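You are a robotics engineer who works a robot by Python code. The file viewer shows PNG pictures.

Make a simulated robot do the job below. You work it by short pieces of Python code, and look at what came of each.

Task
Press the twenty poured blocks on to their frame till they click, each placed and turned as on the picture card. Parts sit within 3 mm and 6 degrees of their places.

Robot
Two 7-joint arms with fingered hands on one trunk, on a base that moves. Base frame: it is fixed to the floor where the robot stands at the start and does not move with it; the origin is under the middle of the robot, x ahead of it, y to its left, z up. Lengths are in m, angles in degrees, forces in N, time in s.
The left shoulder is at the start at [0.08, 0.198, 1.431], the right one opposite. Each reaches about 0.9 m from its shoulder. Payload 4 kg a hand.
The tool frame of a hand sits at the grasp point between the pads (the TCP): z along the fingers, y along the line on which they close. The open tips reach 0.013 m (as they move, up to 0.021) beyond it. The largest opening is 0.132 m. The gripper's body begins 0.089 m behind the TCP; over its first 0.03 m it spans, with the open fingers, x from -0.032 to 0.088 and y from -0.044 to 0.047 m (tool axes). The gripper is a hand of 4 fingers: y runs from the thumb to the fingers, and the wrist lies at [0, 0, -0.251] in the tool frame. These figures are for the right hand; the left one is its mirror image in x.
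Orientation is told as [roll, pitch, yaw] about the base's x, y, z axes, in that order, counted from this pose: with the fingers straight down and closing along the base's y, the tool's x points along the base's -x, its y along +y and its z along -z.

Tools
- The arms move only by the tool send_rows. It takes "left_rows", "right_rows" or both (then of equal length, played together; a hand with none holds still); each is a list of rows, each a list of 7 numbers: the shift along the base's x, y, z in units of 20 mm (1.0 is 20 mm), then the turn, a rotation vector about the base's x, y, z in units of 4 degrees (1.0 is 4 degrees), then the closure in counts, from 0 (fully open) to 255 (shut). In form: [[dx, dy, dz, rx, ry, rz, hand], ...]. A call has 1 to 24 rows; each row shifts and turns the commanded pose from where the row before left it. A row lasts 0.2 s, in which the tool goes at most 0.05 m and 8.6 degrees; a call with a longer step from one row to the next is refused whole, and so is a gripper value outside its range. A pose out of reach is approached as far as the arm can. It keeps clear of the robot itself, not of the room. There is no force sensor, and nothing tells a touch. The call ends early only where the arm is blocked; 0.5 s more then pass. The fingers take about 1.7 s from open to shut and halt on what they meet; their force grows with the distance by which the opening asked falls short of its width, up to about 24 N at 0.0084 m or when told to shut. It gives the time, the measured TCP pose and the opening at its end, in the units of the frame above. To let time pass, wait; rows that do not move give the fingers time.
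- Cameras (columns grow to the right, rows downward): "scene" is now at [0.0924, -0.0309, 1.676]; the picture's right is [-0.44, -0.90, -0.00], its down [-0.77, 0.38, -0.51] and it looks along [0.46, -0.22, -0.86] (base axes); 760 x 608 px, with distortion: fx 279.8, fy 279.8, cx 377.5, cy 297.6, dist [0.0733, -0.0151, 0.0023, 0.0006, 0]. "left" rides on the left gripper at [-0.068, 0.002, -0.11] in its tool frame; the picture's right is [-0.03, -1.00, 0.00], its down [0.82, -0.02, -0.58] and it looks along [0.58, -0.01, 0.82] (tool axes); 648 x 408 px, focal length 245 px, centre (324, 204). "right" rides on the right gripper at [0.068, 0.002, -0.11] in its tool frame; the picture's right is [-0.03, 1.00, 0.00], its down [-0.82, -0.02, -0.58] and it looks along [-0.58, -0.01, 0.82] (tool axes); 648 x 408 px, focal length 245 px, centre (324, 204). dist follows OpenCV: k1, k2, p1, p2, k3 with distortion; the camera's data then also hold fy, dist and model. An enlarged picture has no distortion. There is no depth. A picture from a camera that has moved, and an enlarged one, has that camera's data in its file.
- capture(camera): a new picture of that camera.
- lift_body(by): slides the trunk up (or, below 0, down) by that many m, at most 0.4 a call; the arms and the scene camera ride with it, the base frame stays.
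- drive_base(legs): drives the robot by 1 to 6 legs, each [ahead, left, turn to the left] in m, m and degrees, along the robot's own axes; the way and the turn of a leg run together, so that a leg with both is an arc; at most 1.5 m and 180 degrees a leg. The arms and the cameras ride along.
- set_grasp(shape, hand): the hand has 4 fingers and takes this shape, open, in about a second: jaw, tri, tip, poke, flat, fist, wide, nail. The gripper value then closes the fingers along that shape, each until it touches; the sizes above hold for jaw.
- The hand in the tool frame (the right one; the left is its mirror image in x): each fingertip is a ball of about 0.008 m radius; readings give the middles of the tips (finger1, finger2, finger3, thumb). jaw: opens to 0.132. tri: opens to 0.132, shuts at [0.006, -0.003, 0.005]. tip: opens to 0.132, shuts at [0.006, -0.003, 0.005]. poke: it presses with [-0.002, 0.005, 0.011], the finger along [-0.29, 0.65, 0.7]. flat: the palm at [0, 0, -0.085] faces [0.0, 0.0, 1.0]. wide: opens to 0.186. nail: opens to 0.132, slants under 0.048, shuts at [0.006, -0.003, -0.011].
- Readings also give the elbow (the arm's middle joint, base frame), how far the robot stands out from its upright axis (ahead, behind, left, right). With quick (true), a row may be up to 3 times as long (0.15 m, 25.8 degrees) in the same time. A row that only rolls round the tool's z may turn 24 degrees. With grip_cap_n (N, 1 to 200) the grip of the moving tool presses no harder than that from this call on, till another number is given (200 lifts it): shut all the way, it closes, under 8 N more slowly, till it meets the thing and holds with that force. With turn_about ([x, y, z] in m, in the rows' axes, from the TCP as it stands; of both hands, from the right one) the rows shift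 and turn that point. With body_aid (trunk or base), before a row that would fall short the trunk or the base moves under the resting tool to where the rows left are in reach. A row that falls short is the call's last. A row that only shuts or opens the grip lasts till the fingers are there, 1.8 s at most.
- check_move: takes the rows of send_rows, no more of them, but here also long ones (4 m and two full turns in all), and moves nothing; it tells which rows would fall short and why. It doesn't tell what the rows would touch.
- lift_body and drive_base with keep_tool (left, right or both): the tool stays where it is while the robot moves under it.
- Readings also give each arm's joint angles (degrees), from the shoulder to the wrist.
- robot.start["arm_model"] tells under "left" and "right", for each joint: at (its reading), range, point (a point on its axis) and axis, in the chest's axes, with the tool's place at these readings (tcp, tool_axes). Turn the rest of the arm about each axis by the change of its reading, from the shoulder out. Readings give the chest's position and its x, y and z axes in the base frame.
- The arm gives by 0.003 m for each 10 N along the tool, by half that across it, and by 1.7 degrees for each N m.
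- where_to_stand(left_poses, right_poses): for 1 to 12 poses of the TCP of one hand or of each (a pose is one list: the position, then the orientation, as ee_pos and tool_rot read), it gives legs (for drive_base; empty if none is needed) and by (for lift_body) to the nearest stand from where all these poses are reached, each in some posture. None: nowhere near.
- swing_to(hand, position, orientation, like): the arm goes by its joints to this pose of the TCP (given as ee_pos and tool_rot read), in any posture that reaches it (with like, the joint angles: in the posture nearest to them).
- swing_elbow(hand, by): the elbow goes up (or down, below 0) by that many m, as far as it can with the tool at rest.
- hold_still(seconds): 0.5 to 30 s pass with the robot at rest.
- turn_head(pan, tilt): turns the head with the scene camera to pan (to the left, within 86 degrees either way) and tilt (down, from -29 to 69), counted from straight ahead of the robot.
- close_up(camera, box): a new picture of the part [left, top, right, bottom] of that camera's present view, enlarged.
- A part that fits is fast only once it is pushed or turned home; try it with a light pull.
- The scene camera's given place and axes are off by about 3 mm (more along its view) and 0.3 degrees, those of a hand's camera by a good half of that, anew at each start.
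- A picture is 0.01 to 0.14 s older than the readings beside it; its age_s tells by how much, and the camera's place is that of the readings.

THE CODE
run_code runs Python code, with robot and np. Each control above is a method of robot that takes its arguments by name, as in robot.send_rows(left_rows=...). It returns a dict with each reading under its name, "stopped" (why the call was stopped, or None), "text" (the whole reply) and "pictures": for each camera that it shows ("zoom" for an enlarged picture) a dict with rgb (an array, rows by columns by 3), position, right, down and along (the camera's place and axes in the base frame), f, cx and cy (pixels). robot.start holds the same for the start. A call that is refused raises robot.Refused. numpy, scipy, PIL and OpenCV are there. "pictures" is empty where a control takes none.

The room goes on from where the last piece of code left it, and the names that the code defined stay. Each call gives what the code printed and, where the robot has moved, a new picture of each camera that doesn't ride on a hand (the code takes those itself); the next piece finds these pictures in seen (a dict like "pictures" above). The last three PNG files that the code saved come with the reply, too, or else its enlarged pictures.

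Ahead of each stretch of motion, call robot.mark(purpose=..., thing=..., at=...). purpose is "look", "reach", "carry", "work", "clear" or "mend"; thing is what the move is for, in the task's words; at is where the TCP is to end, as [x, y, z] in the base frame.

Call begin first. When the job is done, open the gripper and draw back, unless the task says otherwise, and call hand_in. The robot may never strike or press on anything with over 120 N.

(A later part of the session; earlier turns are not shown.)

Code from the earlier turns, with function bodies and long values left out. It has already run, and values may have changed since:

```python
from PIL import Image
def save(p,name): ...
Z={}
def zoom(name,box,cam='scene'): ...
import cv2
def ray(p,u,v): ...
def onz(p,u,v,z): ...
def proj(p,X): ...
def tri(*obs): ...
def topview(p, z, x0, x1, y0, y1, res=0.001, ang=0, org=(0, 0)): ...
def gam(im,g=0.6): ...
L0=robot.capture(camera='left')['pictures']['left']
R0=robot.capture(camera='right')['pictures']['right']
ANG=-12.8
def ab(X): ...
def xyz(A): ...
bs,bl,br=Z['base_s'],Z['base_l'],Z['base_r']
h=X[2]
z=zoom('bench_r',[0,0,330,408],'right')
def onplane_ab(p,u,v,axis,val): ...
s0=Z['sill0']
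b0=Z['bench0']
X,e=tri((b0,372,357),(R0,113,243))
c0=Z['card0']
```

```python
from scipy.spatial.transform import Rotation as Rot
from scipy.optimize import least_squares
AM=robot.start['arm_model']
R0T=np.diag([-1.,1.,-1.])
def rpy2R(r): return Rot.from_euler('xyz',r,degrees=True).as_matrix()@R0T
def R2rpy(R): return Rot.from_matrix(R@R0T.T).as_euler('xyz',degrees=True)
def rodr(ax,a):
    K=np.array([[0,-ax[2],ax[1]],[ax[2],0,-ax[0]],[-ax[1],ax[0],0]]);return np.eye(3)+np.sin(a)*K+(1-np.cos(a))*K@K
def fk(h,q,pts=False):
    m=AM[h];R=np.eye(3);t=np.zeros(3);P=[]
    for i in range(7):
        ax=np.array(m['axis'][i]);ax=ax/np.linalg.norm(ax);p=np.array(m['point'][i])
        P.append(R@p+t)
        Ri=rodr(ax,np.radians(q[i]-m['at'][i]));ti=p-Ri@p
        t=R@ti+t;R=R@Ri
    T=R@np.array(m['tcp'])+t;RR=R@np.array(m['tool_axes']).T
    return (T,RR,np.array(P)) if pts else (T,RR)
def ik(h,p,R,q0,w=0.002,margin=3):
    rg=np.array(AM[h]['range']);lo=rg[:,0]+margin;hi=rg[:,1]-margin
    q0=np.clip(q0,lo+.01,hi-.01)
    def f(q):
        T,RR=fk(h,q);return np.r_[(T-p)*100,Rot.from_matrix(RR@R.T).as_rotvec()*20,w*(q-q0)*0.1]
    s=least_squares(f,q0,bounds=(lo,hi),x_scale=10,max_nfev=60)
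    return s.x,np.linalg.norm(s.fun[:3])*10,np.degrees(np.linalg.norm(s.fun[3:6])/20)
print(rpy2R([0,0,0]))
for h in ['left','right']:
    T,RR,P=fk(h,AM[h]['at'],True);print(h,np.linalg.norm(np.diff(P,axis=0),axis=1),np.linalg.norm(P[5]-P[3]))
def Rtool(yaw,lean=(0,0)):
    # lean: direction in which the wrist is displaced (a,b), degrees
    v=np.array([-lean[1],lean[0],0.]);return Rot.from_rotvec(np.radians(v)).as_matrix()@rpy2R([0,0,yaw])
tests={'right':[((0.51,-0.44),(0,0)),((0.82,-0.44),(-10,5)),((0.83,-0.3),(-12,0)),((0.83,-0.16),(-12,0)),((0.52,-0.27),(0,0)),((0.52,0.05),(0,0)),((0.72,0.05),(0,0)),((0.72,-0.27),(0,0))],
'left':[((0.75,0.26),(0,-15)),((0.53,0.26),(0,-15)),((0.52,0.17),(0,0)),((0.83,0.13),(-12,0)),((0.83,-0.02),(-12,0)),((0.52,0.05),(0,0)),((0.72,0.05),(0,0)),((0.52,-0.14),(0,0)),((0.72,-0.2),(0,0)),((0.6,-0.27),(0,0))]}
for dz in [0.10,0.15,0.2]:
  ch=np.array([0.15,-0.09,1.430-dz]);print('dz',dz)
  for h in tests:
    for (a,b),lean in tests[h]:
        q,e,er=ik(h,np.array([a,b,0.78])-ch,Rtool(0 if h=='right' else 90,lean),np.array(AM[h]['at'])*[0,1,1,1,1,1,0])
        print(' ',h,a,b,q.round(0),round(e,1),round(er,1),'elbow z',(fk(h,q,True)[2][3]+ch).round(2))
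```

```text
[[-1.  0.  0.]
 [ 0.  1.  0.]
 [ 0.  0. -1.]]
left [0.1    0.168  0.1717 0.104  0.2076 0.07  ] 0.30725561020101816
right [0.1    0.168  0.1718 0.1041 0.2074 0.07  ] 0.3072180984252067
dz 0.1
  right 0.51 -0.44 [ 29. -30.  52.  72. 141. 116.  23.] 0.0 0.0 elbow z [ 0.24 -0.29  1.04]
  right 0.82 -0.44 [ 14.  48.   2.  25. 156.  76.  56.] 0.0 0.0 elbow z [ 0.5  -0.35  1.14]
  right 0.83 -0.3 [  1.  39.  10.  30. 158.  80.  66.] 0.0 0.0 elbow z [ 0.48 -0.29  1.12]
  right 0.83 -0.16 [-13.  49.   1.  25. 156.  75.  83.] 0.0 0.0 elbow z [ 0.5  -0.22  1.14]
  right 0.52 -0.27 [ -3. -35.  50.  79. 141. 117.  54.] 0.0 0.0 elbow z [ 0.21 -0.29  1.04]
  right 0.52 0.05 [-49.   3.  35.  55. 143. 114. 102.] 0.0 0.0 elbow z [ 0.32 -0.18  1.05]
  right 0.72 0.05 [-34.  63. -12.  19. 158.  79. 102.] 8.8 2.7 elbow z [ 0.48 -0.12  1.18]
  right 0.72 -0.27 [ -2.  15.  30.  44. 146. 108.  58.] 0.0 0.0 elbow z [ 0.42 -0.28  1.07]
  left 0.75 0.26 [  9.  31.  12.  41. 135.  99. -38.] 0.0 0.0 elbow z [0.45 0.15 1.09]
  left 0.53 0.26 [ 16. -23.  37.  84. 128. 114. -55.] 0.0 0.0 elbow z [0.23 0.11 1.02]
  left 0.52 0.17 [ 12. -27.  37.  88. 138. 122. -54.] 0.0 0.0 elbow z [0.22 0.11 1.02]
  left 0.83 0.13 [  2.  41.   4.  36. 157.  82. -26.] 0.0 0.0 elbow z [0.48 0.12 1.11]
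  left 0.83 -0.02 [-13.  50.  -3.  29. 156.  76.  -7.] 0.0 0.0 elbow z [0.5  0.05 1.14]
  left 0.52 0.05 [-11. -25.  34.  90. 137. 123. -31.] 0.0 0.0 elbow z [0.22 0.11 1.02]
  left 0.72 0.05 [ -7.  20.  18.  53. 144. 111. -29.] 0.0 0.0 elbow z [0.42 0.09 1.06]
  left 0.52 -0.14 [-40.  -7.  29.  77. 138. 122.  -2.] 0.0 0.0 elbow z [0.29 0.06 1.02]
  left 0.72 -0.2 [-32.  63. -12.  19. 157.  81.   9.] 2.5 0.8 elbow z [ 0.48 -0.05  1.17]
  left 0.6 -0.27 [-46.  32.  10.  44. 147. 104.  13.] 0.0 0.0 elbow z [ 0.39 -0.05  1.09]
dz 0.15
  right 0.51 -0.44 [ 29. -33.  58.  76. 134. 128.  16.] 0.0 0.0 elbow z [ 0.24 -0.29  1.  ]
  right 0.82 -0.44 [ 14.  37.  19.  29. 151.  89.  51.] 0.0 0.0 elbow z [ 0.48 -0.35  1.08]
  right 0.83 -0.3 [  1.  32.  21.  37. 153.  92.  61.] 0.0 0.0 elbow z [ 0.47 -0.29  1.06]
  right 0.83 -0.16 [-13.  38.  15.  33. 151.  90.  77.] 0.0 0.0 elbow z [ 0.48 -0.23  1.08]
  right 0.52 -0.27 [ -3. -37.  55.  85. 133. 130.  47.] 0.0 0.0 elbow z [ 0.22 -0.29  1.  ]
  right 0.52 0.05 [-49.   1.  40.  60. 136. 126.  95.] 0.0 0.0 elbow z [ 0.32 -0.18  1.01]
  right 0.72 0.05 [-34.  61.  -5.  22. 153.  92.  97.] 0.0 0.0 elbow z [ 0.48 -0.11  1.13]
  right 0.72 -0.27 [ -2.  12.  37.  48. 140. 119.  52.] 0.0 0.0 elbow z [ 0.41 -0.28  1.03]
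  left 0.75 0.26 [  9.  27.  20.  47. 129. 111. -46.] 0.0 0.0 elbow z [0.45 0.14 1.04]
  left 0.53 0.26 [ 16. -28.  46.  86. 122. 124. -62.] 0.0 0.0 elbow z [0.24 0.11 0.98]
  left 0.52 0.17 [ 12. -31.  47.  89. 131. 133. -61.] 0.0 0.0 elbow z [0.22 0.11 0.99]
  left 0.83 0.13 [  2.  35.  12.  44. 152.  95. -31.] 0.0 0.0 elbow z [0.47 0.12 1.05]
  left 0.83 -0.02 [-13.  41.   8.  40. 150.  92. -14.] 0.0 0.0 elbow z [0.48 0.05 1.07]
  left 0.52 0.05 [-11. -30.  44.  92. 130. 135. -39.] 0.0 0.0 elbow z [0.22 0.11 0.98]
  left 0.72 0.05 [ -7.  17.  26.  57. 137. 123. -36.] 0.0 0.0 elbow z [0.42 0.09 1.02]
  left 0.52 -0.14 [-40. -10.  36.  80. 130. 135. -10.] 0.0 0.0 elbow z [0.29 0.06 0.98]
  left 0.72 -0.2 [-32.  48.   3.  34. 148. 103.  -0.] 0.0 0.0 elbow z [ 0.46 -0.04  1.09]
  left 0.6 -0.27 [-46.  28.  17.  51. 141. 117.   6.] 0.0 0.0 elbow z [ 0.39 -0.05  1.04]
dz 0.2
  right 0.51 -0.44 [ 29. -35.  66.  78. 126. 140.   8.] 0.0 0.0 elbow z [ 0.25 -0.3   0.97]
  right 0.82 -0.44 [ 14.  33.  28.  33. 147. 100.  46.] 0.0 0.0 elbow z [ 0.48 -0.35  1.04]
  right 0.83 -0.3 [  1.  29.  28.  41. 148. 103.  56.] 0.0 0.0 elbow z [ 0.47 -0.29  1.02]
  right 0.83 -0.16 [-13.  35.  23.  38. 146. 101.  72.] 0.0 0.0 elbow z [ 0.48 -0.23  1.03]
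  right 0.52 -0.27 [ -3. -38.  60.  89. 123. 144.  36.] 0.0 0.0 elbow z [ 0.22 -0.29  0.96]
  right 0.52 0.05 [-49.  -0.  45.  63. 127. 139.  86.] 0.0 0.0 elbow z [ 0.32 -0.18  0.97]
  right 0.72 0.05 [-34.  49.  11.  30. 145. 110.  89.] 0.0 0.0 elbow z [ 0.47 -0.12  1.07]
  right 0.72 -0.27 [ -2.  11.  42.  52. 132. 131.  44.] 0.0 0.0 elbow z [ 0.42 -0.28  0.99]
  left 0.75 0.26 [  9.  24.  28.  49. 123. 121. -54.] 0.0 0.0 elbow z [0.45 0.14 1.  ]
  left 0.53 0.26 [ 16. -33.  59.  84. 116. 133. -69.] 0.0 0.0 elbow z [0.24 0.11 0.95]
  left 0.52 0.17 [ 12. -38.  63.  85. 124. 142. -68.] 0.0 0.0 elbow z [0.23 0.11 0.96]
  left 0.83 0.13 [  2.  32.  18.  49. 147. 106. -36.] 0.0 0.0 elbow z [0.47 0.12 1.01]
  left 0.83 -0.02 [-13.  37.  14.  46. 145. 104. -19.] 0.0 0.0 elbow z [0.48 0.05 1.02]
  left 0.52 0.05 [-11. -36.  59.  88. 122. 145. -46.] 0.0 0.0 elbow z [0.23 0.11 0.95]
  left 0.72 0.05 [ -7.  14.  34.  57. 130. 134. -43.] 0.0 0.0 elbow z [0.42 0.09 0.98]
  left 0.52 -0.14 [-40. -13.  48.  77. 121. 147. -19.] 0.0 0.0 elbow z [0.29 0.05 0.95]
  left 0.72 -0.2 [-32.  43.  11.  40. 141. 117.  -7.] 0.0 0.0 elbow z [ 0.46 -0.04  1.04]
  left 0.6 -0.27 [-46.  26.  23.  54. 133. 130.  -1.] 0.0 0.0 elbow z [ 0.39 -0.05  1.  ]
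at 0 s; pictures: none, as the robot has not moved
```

```python
from scipy.spatial.transform import Slerp
ST={}
def upd(r):
    for k,v in r.items():
        if k not in('pictures','text'): ST[k]=v
    return r
upd(robot.start)
def meas(h): return np.array(ST[h+'_ee_pos'],float),rpy2R(ST[h+'_tool_rot'])
CMD={h:[*meas(h),0] for h in('left','right')}
for h in CMD: CMD[h][1]=rpy2R([0,0,0])
def show(h=None):
    for hh in ([h] if h else ['left','right']):
        p,R=meas(hh);c=CMD[hh]
        print(hh,'ab',ab(p),'rot',ST[hh+'_tool_rot'],'err mm',((p-c[0])*1000).round(1),'deg',np.degrees(Rot.from_matrix(R@c[1].T).as_rotvec()).round(2),'gap',ST[hh+'_finger_gap'],'q',ST[hh+'_joint angles'])
    print('t',ST['t'],'stopped',ST['stopped'],'chest',ST['chest position'])
def rows_from(h,poses):
    p,R,g=CMD[h];rows=[]
    for P,RR,G in poses:
        rows.append([*((P-p)/0.02),*(np.degrees(Rot.from_matrix(RR@R.T).as_rotvec())/4),float(G)]);p,R=P,RR
    return [[float(x) for x in r] for r in rows]
def ease(n):
    if n<=2: return np.arange(1,n+1)/n
    w=np.ones(n);w[0]=0.6;w[-1]=0.5
    return np.cumsum(w)/w.sum()
def line(h,P,R,g=None,v=0.04,w=8.0,start=None):
    p,R_,g0=start or CMD[h];g=g0 if g is None else g
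    rv=Rot.from_matrix(R@R_.T).as_rotvec()
    k=max(np.linalg.norm(P-p)/v,np.degrees(np.linalg.norm(rv))/w)
    n=int(np.ceil(k+ (0.9 if k>1 else 0)));n=max(n,1)
    return [(p+(P-p)*s,Rot.from_rotvec(rv*s).as_matrix()@R_,g0+(g-g0)*s) for s in ease(n)]
def play(left=None,right=None,**kw):
    seq={h:list(s) for h,s in(('left',left),('right',right)) if s}
    n=max(len(s) for s in seq.values())
    for h in seq: seq[h]+=[seq[h][-1]]*(n-len(seq[h]))
    nc=int(np.ceil(n/24));cuts=np.linspace(0,n,nc+1).round().astype(int)
    for i,j in zip(cuts[:-1],cuts[1:]):
        r=upd(robot.send_rows(**{h+'_rows':rows_from(h,s[i:j]) for h,s in seq.items()},**kw))
        for h,s in seq.items(): CMD[h]=[s[j-1][0].copy(),s[j-1][1].copy(),s[j-1][2]]
        if r['stopped']: print('STOPPED',r['stopped'],r['text'][:600]);return r
    return r
def check(left=None,right=None):
    seq={h:list(s) for h,s in(('left',left),('right',right)) if s}
    for h,s in seq.items():
        if len(s)>24: s=[s[i] for i in np.linspace(0,len(s)-1,24).round().astype(int)]
        print(h,robot.check_move(**{h+'_rows':rows_from(h,s)})['text'][:500])
ch=np.array([0.155,-0.09,1.29])
for P in [(0.44,-0.39,0.89),(0.46,-0.38,0.9),(0.42,-0.40,0.88)]:
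    print(P,ik('right',np.array(P)-ch,Rtool(0),np.array([30,-35,60,80,130,140,10.])))
for P in [(0.47,0.13,0.89),(0.46,0.14,0.88)]:
    print(P,ik('left',np.array(P)-ch,Rtool(180),np.array([10,-35,60,80,130,140,10.])))
pr=line('right',np.array([0.295,-0.29,1.03]),rpy2R([0,0,0]))
check(right=pr)
print(robot.where_to_stand(right_poses=[[0.35,-0.3,0.9,0,0,0]])['text'])
print(xyz([0.155,-0.09,0]))
```

```text
(0.44, -0.39, 0.89) (array([ 26.6262, -59.0342,  74.8883,  97.6919, 118.0345, 150.1912,   1.3999]), np.float64(6.852954218036555e-05), np.float64(1.2943332328527246e-05))
(0.46, -0.38, 0.9) (array([ 22.4307, -58.7209,  80.1198,  92.5938, 117.1061, 151.3036,   4.664 ]), np.float64(6.037577444978556e-05), np.float64(1.4894497479174278e-05))
(0.42, -0.4, 0.88) (array([ 31.3371, -56.5681,  66.7185, 104.0543, 116.6331, 151.8496,  -4.7088]), np.float64(0.0020930522352687), np.float64(0.00045588834791260584))
(0.47, 0.13, 0.89) (array([  5.2364, -56.132 ,  73.4   ,  97.3382, 115.7148, 152.8581,  20.506 ]), np.float64(4.939554029860106e-05), np.float64(1.0379112104230399e-05))
(0.46, 0.14, 0.88) (array([  7.9662, -56.2141,  69.6496, 100.2162, 117.7885, 150.4077,  19.852 ]), np.float64(4.451876165145803e-05), np.float64(7.980204149254364e-06))
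right right hand would fall short: row 2, 3, 4, 5, 6 (row 2: the arm would meet the robot's body; short by 0.011 m and 0.0 degrees; no clear posture reaches the last pose from here; it does with the base -0.071 m ahead and 0.071 to the left; it does with the tool turned by [0.0, -15.0, 0.0] degrees about the base axes; with body_aid the robot looks for a place from which the rows are in reach)
right fingertips at the last pose, as now bent (base frame): [[0.276, -0.216, 1.026], [0.312, -0.216, 1.026],
legs: []
by: 0.0
[ 0.1312 -0.1221  0.    ]
at 0 s; pictures: scene
```

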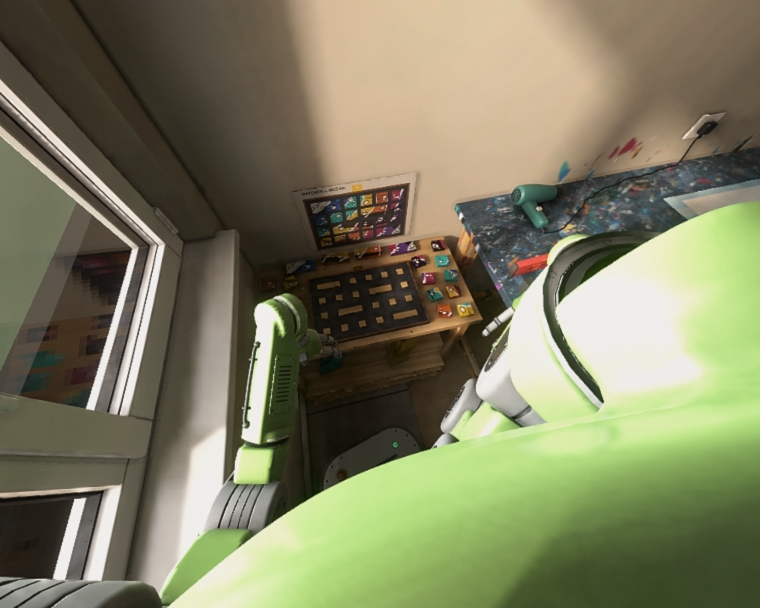

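```python
def ok(h,p,rpy):
    r=robot.where_to_stand(**{h+'_poses':[[*map(float,p),*map(float,rpy)]]})
    return r.get('legs')==[] and abs(r.get('by') or 0)<1e-6
r=robot.where_to_stand(right_poses=[[0.3,-0.29,1.03,0,0,0]]);print(r.keys(),r['text'])
import time;t0=time.time()
for y in [-0.2,-0.33]:
  for z in [0.9,0.95,1.0,1.05]:
    print(y,z,[(x,int(ok('right',(x,y,z),(0,0,0)))) for x in [0.30,0.33,0.36,0.39]])
print(time.time()-t0)
```

```text
dict_keys(['stopped', 'text', 'legs', 'by', 'pictures']) legs: [[0.0, -0.075, 0.0]]
by: 0.0
-0.2 0.9 [(0.3, 1), (0.33, 1), (0.36, 1), (0.39, 1)]
-0.2 0.95 [(0.3, 1), (0.33, 1), (0.36, 1), (0.39, 1)]
-0.2 1.0 [(0.3, 1), (0.33, 1), (0.36, 1), (0.39, 1)]
-0.2 1.05 [(0.3, 1), (0.33, 1), (0.36, 1), (0.39, 1)]
-0.33 0.9 [(0.3, 1), (0.33, 1), (0.36, 1), (0.39, 1)]
-0.33 0.95 [(0.3, 1), (0.33, 1), (0.36, 1), (0.39, 1)]
-0.33 1.0 [(0.3, 1), (0.33, 1), (0.36, 1), (0.39, 1)]
-0.33 1.05 [(0.3, 0), (0.33, 0), (0.36, 1), (0.39, 1)]
6.705129623413086
at 0 s; pictures: scene
```

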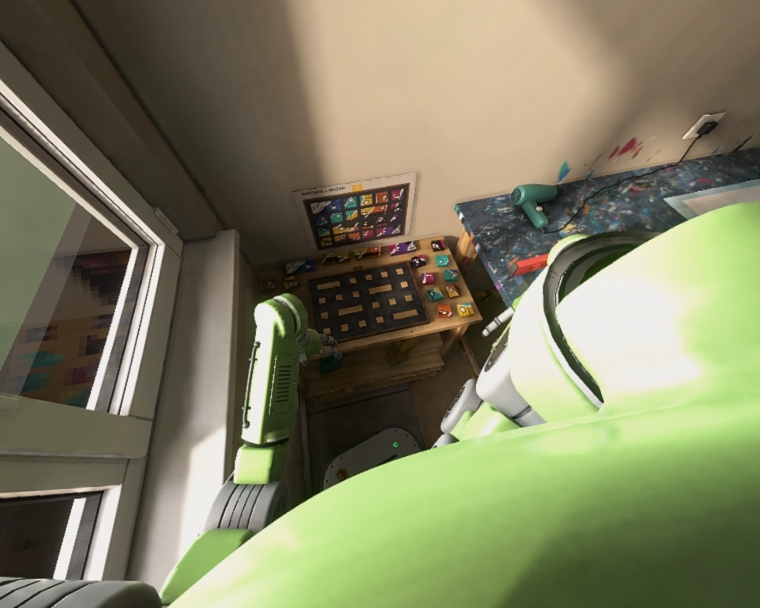

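```python
def chk(h,pts):
    poses=[(np.array(p,float),rpy2R([0,0,y]),0) for p,y in pts]
    t=robot.check_move(**{h+'_rows':rows_from(h,poses)})['text']
    return t.split('\n')[0][:260]
for tgt in [(0.34,-0.31,1.03),(0.36,-0.30,1.03),(0.32,-0.31,1.0)]:
    print(tgt,chk('right',[((0.30,-0.40,1.03),0),(tgt,0)]))
for z in [0.91,0.97,1.0]:
    print(z,chk('right',[((0.30,-0.42,1.0),0),((0.42,-0.2,z),0)]+[((x,-0.2,z),0) for x in np.arange(0.40,0.27,-0.02)]))
    print(z,chk('left',[((0.42,0.2,z),0)]+[((x,0.2,z),0) for x in np.arange(0.40,0.27,-0.02)]))
print(chk('right',[((0.30,-0.42,1.0),0),((0.42,-0.2,0.91),0)]+[((x,-0.2,0.91),0) for x in np.arange(0.56,0.72,0.02)]))
```

```text
(0.34, -0.31, 1.03) every row is in reach
(0.36, -0.3, 1.03) every row is in reach
(0.32, -0.31, 1.0) every row is in reach
0.91 every row is in reach
0.91 every row is in reach
0.97 every row is in reach
0.97 every row is in reach
1.0 every row is in reach
1.0 every row is in reach
right hand would fall short: row 9, 10 (row 9: the arm is stretched; short by 0.01 m and 0.0 degrees; the last pose is in reach with the trunk moved by -0.1 m; with body_aid the robot looks for a place from which the rows are in reach)
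at 0 s; pictures: scene
```

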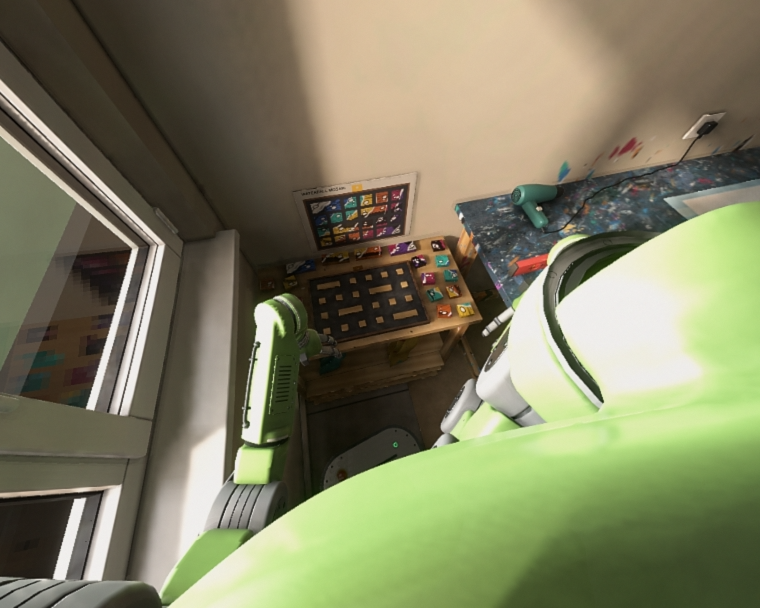

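```python
robot.mark(purpose='reach',thing='poured blocks',at=[0.31,-0.31,1.01])
w1=line('right',np.array([0.31,-0.31,1.01]),rpy2R([0,0,0]))
# bow the path outward to keep clear of the trunk
n=len(w1);w1=[(p+np.array([0.02,-0.012,0])*np.sin(np.pi*(i+1)/n),R,g) for i,(p,R,g) in enumerate(w1)]
check(right=w1)
r=play(right=w1);show()
robot.mark(purpose='reach',thing='poured blocks',at=[float(v) for v in xyz([0.465,-0.40,1.01])])
r=upd(robot.drive_base(legs=[[0.144,-0.107,-12.8]]));print(r['text'])
```

```text
right right hand would fall short: row 3, 4, 5, 6 (row 3: the arm would meet the robot's body; short by 0.009 m and 0.0 degrees; another posture of the arm reaches the last pose; with body_aid the robot looks for a place from which the rows are in reach)
right fingertips at the last pose, as now bent (base frame): [[0.291, -0.236, 1.006], [0.327, -0.236, 1.006], [0.327, -0.384, 1.006], [0.291, -0.384, 1.006]]
left ab [0.3709 0.1181 0.9445] rot [0.1, 0.2, 0.0] err mm [ 0.3  0.2 -0.1] deg [ 0.1  0.2 -0. ] gap 0.1316 q [-28.2, -18.9, 43.2, 84.8, 125.7, 140.5, -116.1]
right ab [ 0.3574 -0.3313  1.023 ] rot [0.0, 0.2, 0.1] err mm [-34.9 -92.2  13. ] deg [-0.   0.2  0.1] gap 0.132 q [46.4, -40.8, 66.1, 92.7, 106.1, 163.5, -30.2]
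t 2.1 stopped None chest [0.002, -0.0013, 1.4273]
t: 4.3
left_ee_pos: [0.5141, -0.1722, 0.9459]
left_tool_rot: [-0.1, 0.1, -12.6]
left_finger_gap: 0.1316
left_shape: jaw
left_fingertips: [[-0.0176, 0.0735, 0.0044], [0.0173, 0.0734, 0.0053], [0.018, -0.0742, 0.0052], [-0.0177, -0.0739, 0.005]]
left_joint angles: [-29.1, -18.3, 43.2, 84.2, 125.2, 140.7, -115.5]
left_elbow: [0.2902, 0.0176, 1.1319]
right_ee_pos: [0.3089, -0.5726, 1.0252]
right_tool_rot: [-0.2, 0.1, -12.6]
right_finger_gap: 0.132
right_shape: jaw
right_fingertips: [[0.0183, 0.0742, 0.005], [-0.0179, 0.0738, 0.0047], [-0.0181, -0.0738, 0.0048], [0.0177, -0.0736, 0.0049]]
right_joint angles: [47.4, -39.9, 66.1, 91.4, 106.5, 163.3, -30.9]
right_elbow: [0.1617, -0.3344, 1.1636]
trunk travel left (down, up): [-0.836, 0.004]
robot x, y, heading: [0.1289, -0.1252, -12.6]
stands out: [0.482, 0.275, 0.309, 0.481]
chest position: [0.1318, -0.1136, 1.4274]
chest axes: [[0.976, -0.2176, -0.0006], [0.2176, 0.976, -0.0078], [0.0022, 0.0075, 1.0]]
head pan, tilt: [-26.0, 59.1]
at 4 s; pictures: scene
```

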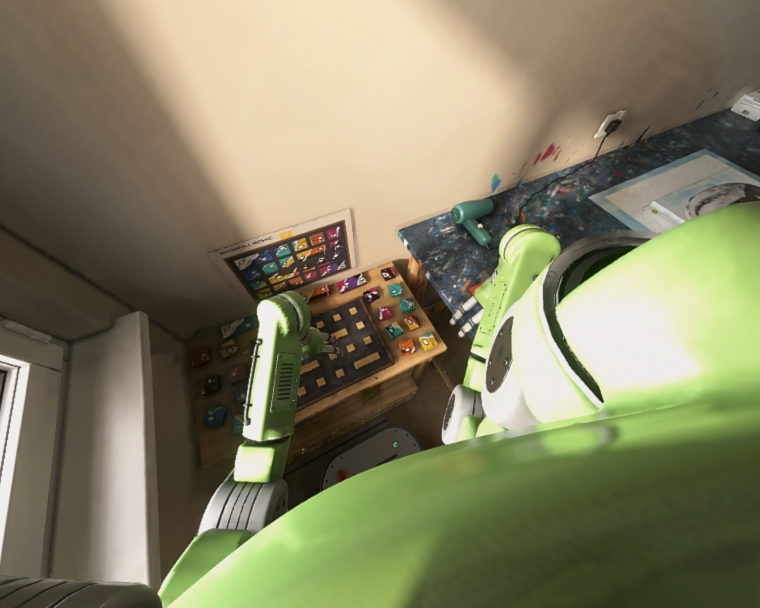

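```python
def sync(h):
    p,R=meas(h);CMD[h]=[p,R,CMD[h][2]]
sync('left');sync('right')
def check(left=None,right=None,verbose=False):
    seq={h:list(s) for h,s in(('left',left),('right',right)) if s};good=True
    for h,s in seq.items():
        if len(s)>24: s=[s[i] for i in np.linspace(0,len(s)-1,24).round().astype(int)]
        t=robot.check_move(**{h+'_rows':rows_from(h,s)})['text']
        if not t.startswith('every row is in reach'): good=False;print(h,t[:400])
        elif verbose: print(h,t)
    return good
def play(left=None,right=None,**kw):
    if not check(left,right): raise RuntimeError('path out of reach; nothing moved')
    seq={h:list(s) for h,s in(('left',left),('right',right)) if s}
    n=max(len(s) for s in seq.values())
    for h in seq: seq[h]+=[seq[h][-1]]*(n-len(seq[h]))
    nc=int(np.ceil(n/24));cuts=np.linspace(0,n,nc+1).round().astype(int)
    for i,j in zip(cuts[:-1],cuts[1:]):
        r=upd(robot.send_rows(**{h+'_rows':rows_from(h,s[i:j]) for h,s in seq.items()},**kw))
        for h,s in seq.items(): CMD[h]=[s[j-1][0].copy(),s[j-1][1].copy(),s[j-1][2]]
        extra=[l for l in r['text'].split('\n') if l.split(':')[0] not in r]
        if extra: print('NOTE',extra)
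        if r['stopped'] or any(np.linalg.norm(meas(h)[0]-CMD[h][0])>0.015 for h in seq):
            show();raise RuntimeError('stopped or short: %s'%r['stopped'])
    return r
z=zoom('lt1',[170,300,310,470]);Image.fromarray(gam(z['rgb'])).save('lt1.png')
z=zoom('rt1',[320,255,450,375])
z=zoom('card1',[205,205,365,305]);Image.fromarray(gam(z['rgb'],0.8)).save('card1.png')
```

```text
at 4 s; pictures: lt1.png, rt1.png, card1.png
```

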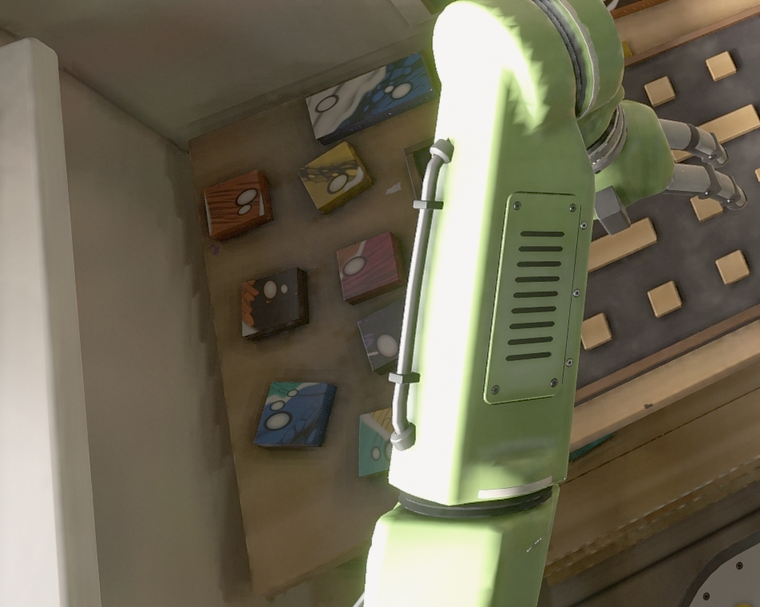

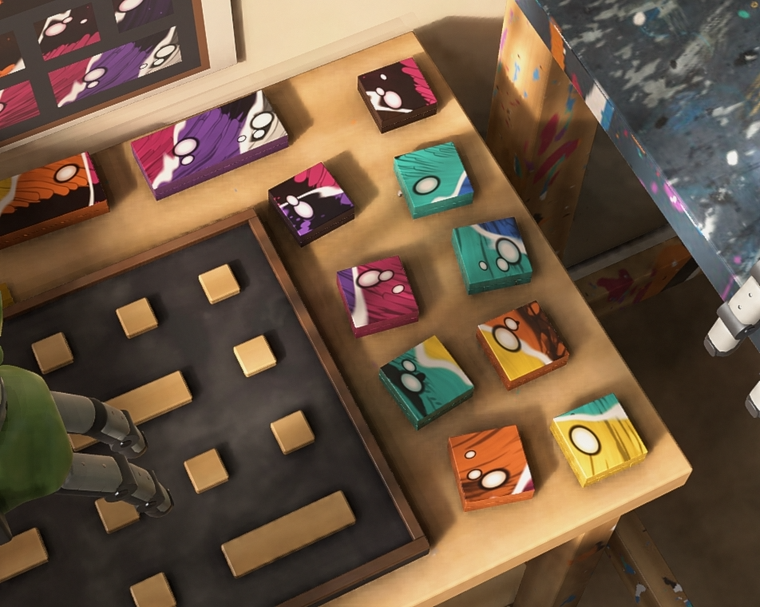

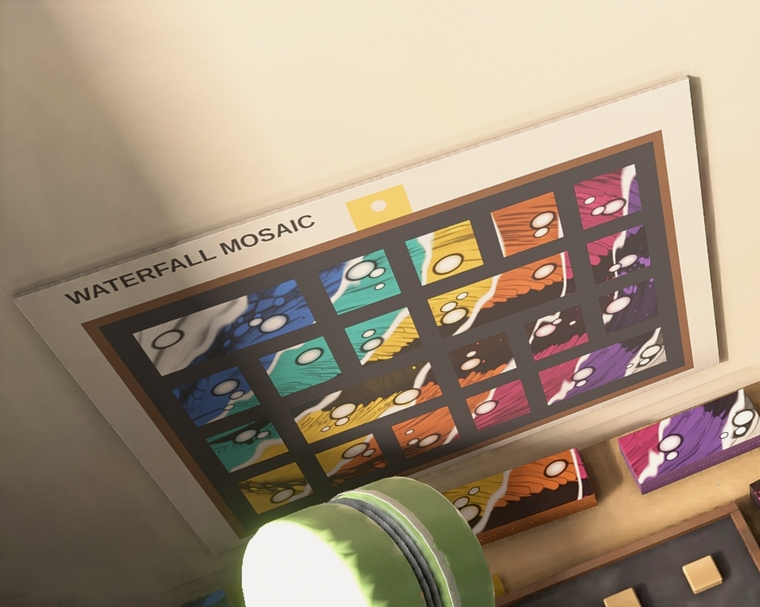

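```python
z=zoom('sill1',[50,290,220,420]);Image.fromarray(gam(z['rgb'])).save('sill1.png')
z=zoom('bench1',[385,200,545,330])
c0=Z['card0']
src=np.float32([(64,202),(699,99),(668,404),(151,499)])
H=cv2.getPerspectiveTransform(src,np.float32([(20,20),(1220,20),(1220,850),(20,850)]))
card=cv2.warpPerspective(c0['rgb'],H,(1240,870),flags=cv2.INTER_CUBIC)
Image.fromarray(gam(card,0.8)).save('cardrect.png')
```

```text
at 4 s; pictures: sill1.png, bench1.png, cardrect.png
```

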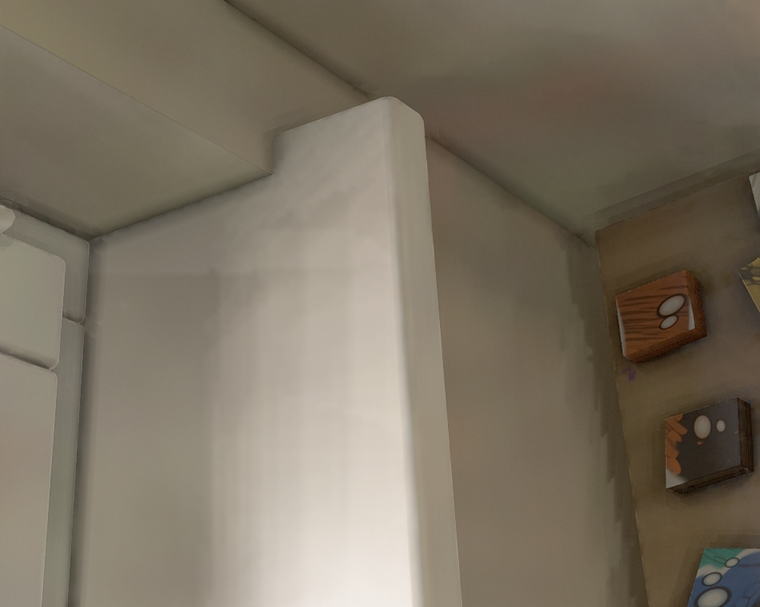

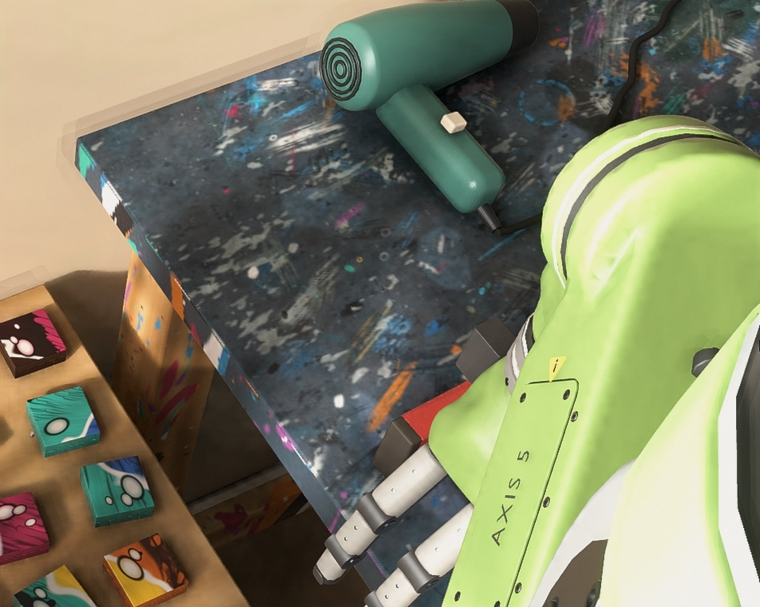

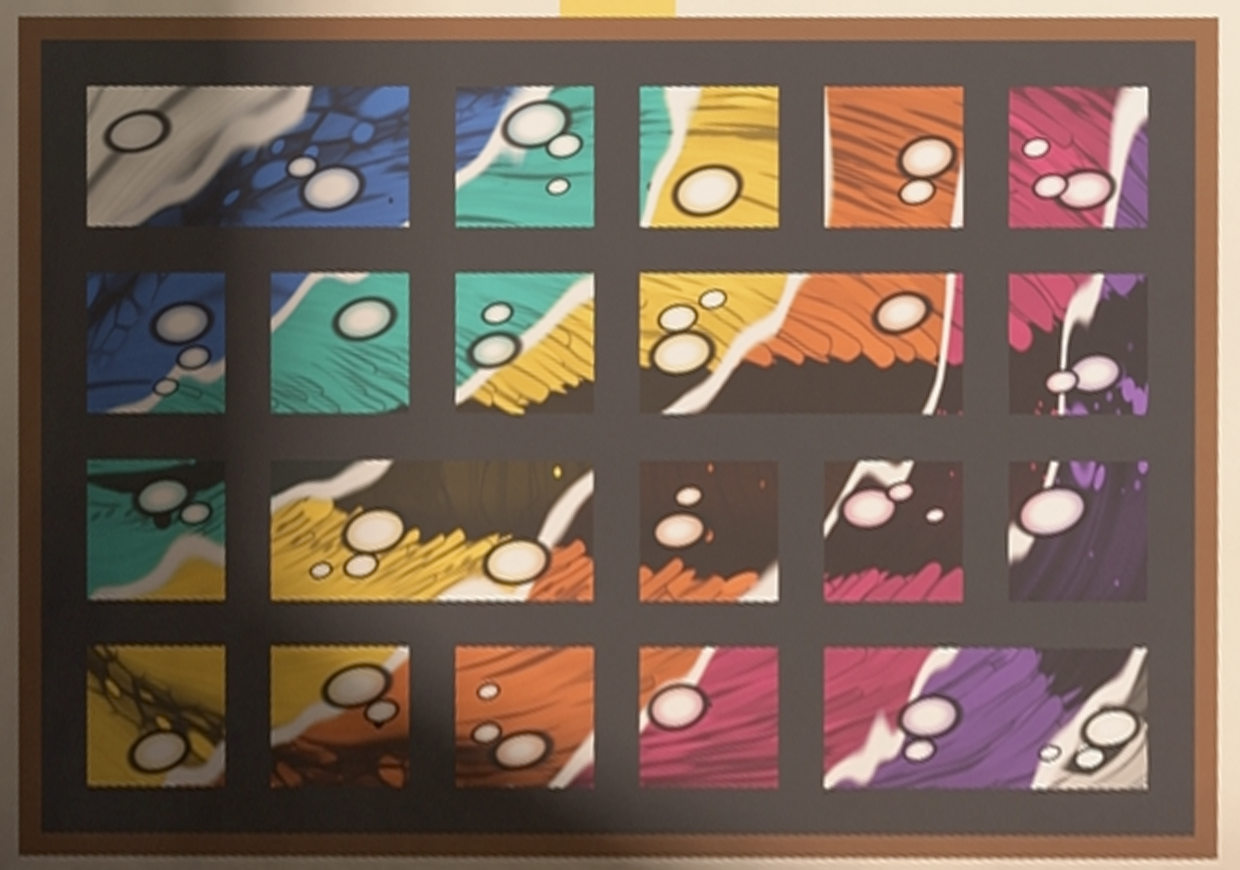

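```python
s1=Z['sill1'];b1=Z['bench1']
for n,o in dict(reveal=((s0,353,207),(s1,272,174)),window=((s0,229,230),(s1,91,238)),sillcorner=((s0,436,172),(s1,388,97)),silllow=((s0,453,195),(s1,423,120)),tableBL=((s0,528,343),(s1,596,232)),bench=((b0,118,101),(b1,78,139)),tableBR=((Z['rt0'],460,64),(Z['rt1'],414,32)),tableNR=((Z['rt0'],694,572),(Z['rt1'],691,469)),
  cardTL=((c0,8,154),(Z['card1'],13,293)),cardTR=((c0,742,39),(Z['card1'],690,76)),cardBR=((c0,698,408),(Z['card1'],720,362)),yel=((Z['rt0'],579,511),(Z['rt1'],584,440)),teal=((Z['rt0'],447,221),(Z['rt1'],426,186)),stud=((Z['rt0'],200,280),(Z['rt1'],219,282))).items():
    X,e=tri(*o);print(n,ab(X),np.round(e,4))
pl=line('left',xyz([0.465,0.12,1.02]),rpy2R([0,0,180+ANG-0.5]))
# force the turn to go through +90
def line_yaw(h,P,yaw0,yaw1,g=None,v=0.04,w=8.2,bow=(0,0,0)):
    p,R_,g0=CMD[h];g=g0 if g is None else g
    n=int(np.ceil(max(np.linalg.norm(P-p)/v,abs(yaw1-yaw0)/w)+0.9))
    return [(p+(P-p)*s+np.array(bow)*np.sin(np.pi*s),rpy2R([0,0,yaw0+(yaw1-yaw0)*s]),g0+(g-g0)*s) for s in ease(n)]
pl=line_yaw('left',xyz([0.475,0.125,1.015]),-12.6,180+ANG);print(len(pl),check(left=pl))
pr=line('right',xyz([0.51,-0.45,1.0]),rpy2R([0,0,ANG]))
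pr+=line('right',xyz([0.48,-0.385,0.995]),rpy2R([0,0,ANG]),start=pr[-1]);print(check(right=pr))
pr=line_yaw('right',xyz([0.48,-0.385,0.995]),-12.6,ANG,v=0.02,bow=xyz([0.02,-0.01,-0.005]));print(check(right=pr))
```

```text
reveal [0.7959 0.3314 1.0243] [0.0004 0.0004]
window [0.8    0.4189 1.0188] [0.0002 0.0002]
sillcorner [0.8268 0.2788 1.0158] [0.0002 0.0002]
silllow [0.8191 0.2733 0.9979] [0.0008 0.0008]
tableBL [0.8754 0.3058 0.7505] [0.001 0.001]
bench [ 0.8697 -0.5015  0.9304] [0.0002 0.0002]
tableBR [ 0.8604 -0.4772  0.7742] [0.0002 0.0002]
tableNR [ 0.4567 -0.4838  0.7529] [0.0004 0.0004]
cardTL [0.9007 0.0819 1.0674] [0.0001 0.0001]
cardTR [ 0.8884 -0.3325  1.079 ] [0.0006 0.0006]
cardBR [ 0.8847 -0.3346  0.786 ] [0.0003 0.0003]
yel [ 0.4975 -0.4176  0.7847] [0.0004 0.0004]
teal [ 0.7186 -0.4133  0.7892] [0.0002 0.0002]
stud [ 0.7157 -0.2453  0.7798] [0.0003 0.0003]
23 True
True
True
at 4 s; pictures: scene
```

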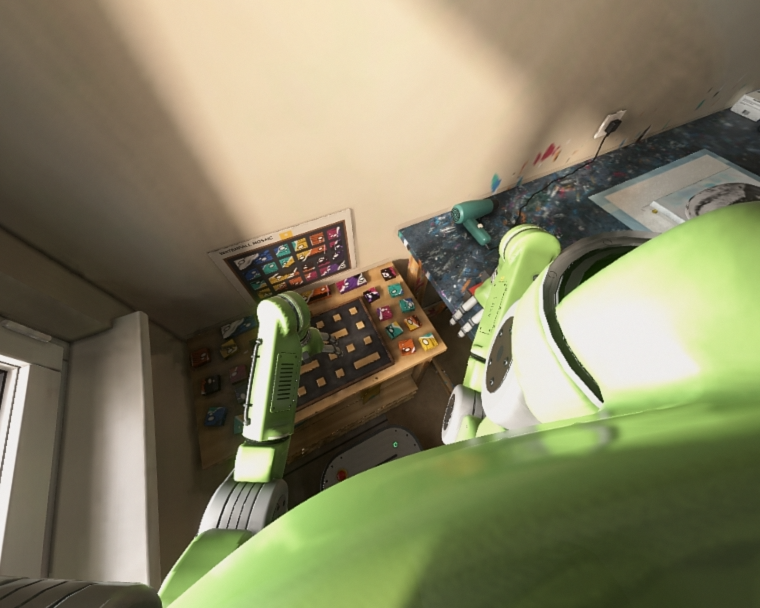

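```python
robot.mark(purpose='reach',thing='poured blocks',at=[float(v) for v in xyz([0.475,0.125,1.015])])
pr=line_yaw('right',xyz([0.48,-0.385,0.995]),-12.6,ANG,v=0.012,bow=xyz([0.02,-0.01,-0.005]))
play(left=pl,right=pr);show()
robot.mark(purpose='reach',thing='poured blocks',at=[float(v) for v in xyz([0.475,0.125,0.875])])
upd(robot.lift_body(by=-0.14))
robot.mark(purpose='look',thing='frame and picture card',at=[float(v) for v in xyz([0.475,0.125,0.875])])
r=upd(robot.turn_head(pan=0,tilt=58));print(r['text'])
sync('left');sync('right')
for c in ['left','right']:
    p=robot.capture(camera=c)['pictures'][c];Z[c+'_a']=p;Image.fromarray(gam(cv2.resize(p['rgb'],None,fx=1.5,fy=1.5,interpolation=cv2.INTER_CUBIC),0.8)).save(c+'_a.png')
```

```text
left ab [0.475  0.1202 1.0135] rot [0.2, -0.1, 167.3] err mm [-1.1 -4.7 -1.5] deg [-0.17  0.14  0.1 ] gap 0.1316 q [1.5, -44.1, 57.2, 105.1, 104.1, 165.5, 12.6]
right ab [ 0.4813 -0.3878  0.9925] rot [0.2, 0.0, -12.6] err mm [ 0.6 -3.  -2.5] deg [ 0.2  -0.04  0.2 ] gap 0.132 q [23.8, -42.3, 60.5, 94.6, 119.9, 148.6, 5.8]
t 10.0 stopped None chest [0.1326, -0.1145, 1.4301]
t: 13.5
left_ee_pos: [0.4888, 0.0129, 0.8721]
left_tool_rot: [0.3, -0.1, 167.3]
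left_finger_gap: 0.1316
left_shape: jaw
left_fingertips: [[-0.0176, 0.0735, 0.0044], [0.0173, 0.0734, 0.0053], [0.018, -0.0742, 0.0052], [-0.0177, -0.0739, 0.005]]
left_joint angles: [1.8, -42.9, 55.0, 106.1, 104.2, 165.4, 12.4]
left_elbow: [0.207, 0.0623, 1.0118]
right_ee_pos: [0.3839, -0.4851, 0.8529]
right_tool_rot: [0.2, -0.1, -12.6]
right_finger_gap: 0.132
right_shape: jaw
right_fingertips: [[0.0183, 0.0742, 0.005], [-0.0179, 0.0738, 0.0047], [-0.0181, -0.0738, 0.0048], [0.0177, -0.0736, 0.0049]]
right_joint angles: [23.6, -41.0, 58.2, 95.7, 119.9, 148.7, 5.9]
right_elbow: [0.143, -0.3214, 1.0137]
trunk travel left (down, up): [-0.699, 0.141]
robot x, y, heading: [0.1289, -0.125, -12.6]
stands out: [0.377, 0.275, 0.295, 0.38]
chest position: [0.1304, -0.1152, 1.2931]
chest axes: [[0.976, -0.2178, -0.0007], [0.2177, 0.976, -0.0069], [0.0021, 0.0066, 1.0]]
head pan, tilt: [0.0, 58.0]
at 14 s; pictures: scene, left_a.png, right_a.png
```

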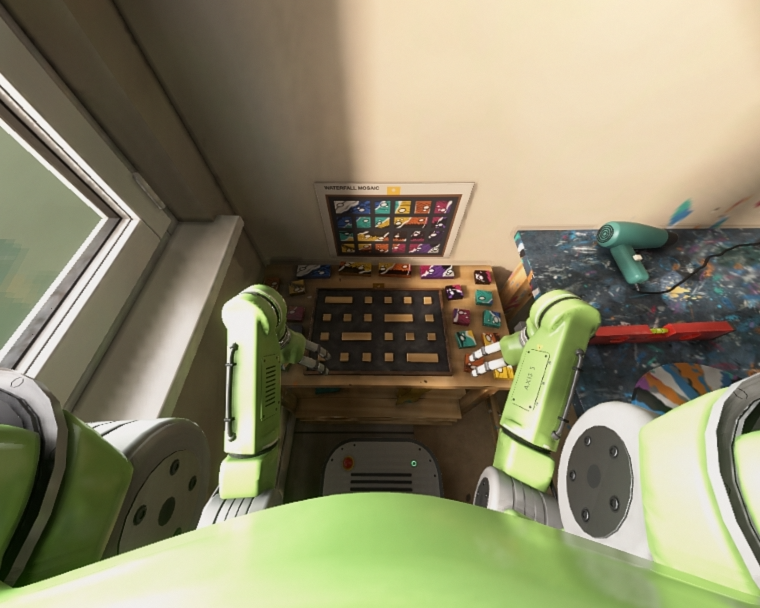

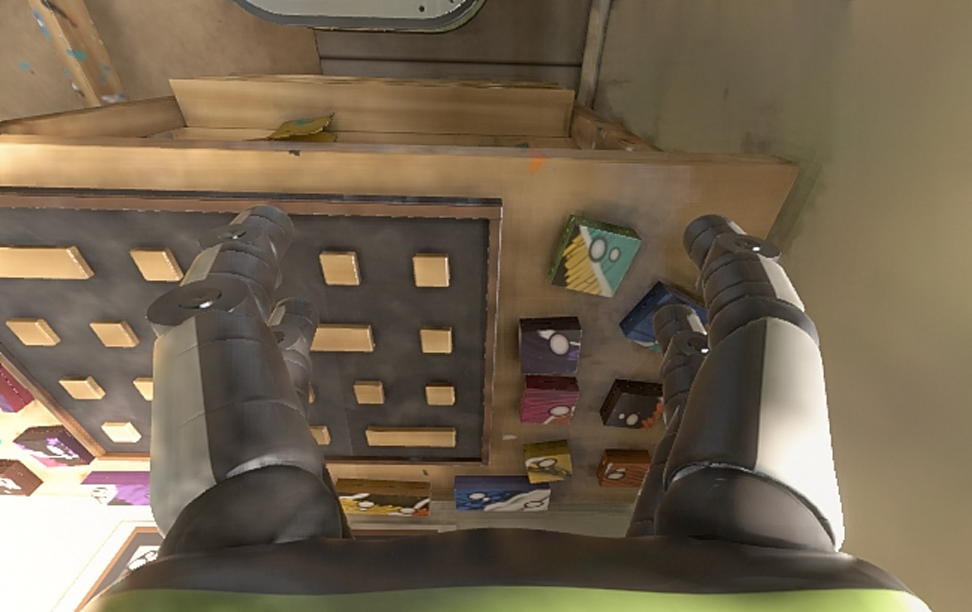

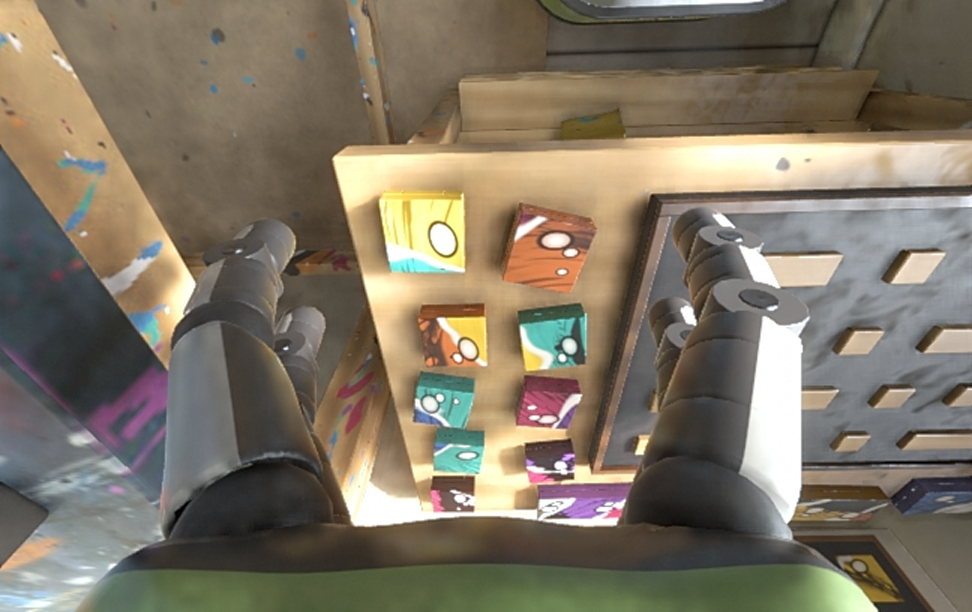

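```python
z=zoom('fr2',[305,268,460,392])
z=zoom('rt2',[410,255,535,385])
z=zoom('lt2',[255,250,380,350])
z=zoom('card2',[320,180,470,270])
z=zoom('la1',[180,110,480,350],'left')
z=zoom('ra1',[215,100,455,350],'right')
z=zoom('ra2',[420,110,648,330],'right')
z=zoom('la2',[0,110,230,350],'left')
for n in ['fr2','la1','ra1']: Image.fromarray(gam(Z[n]['rgb'],0.8)).save(n+'.png')
```

```text
at 14 s; pictures: fr2.png, la1.png, ra1.png
```

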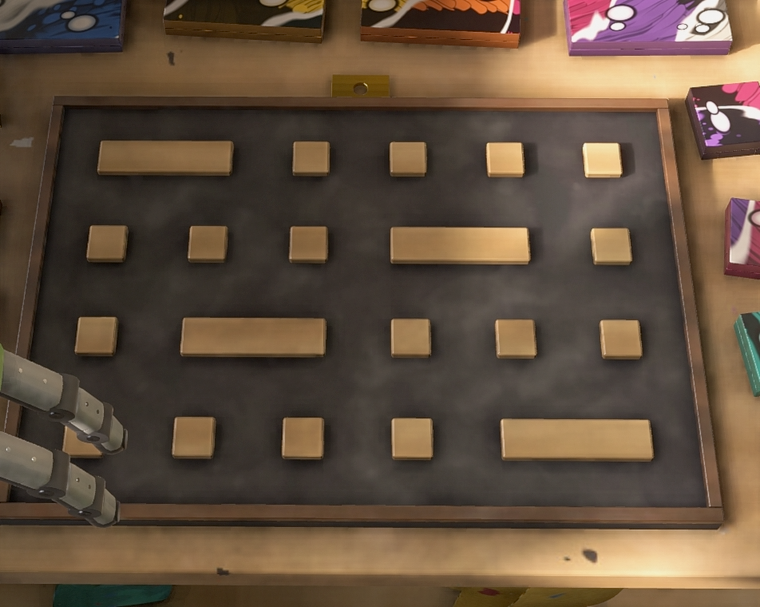

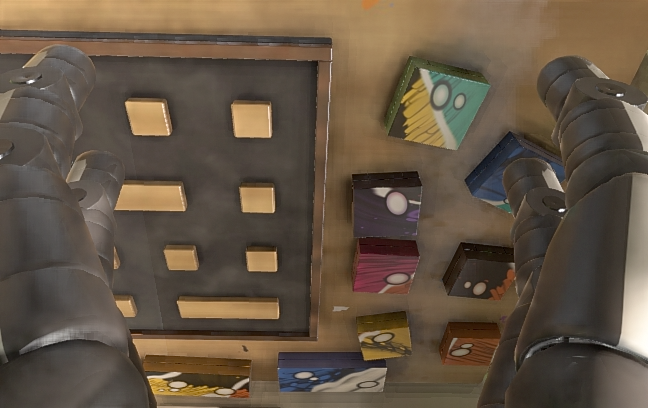

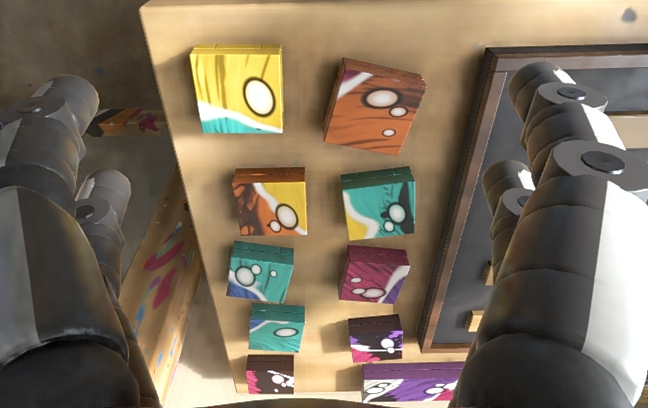

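```python
z=zoom('la3',[250,125,350,245],'left');Image.fromarray(gam(z['rgb'],0.8)).save('la3.png')
z=zoom('ra3',[240,115,410,205],'right');Image.fromarray(gam(z['rgb'],1.0)).save('ra3.png')
z=zoom('rt2',[410,255,535,385])
```

```text
at 14 s; pictures: la3.png, ra3.png, rt2.png
```

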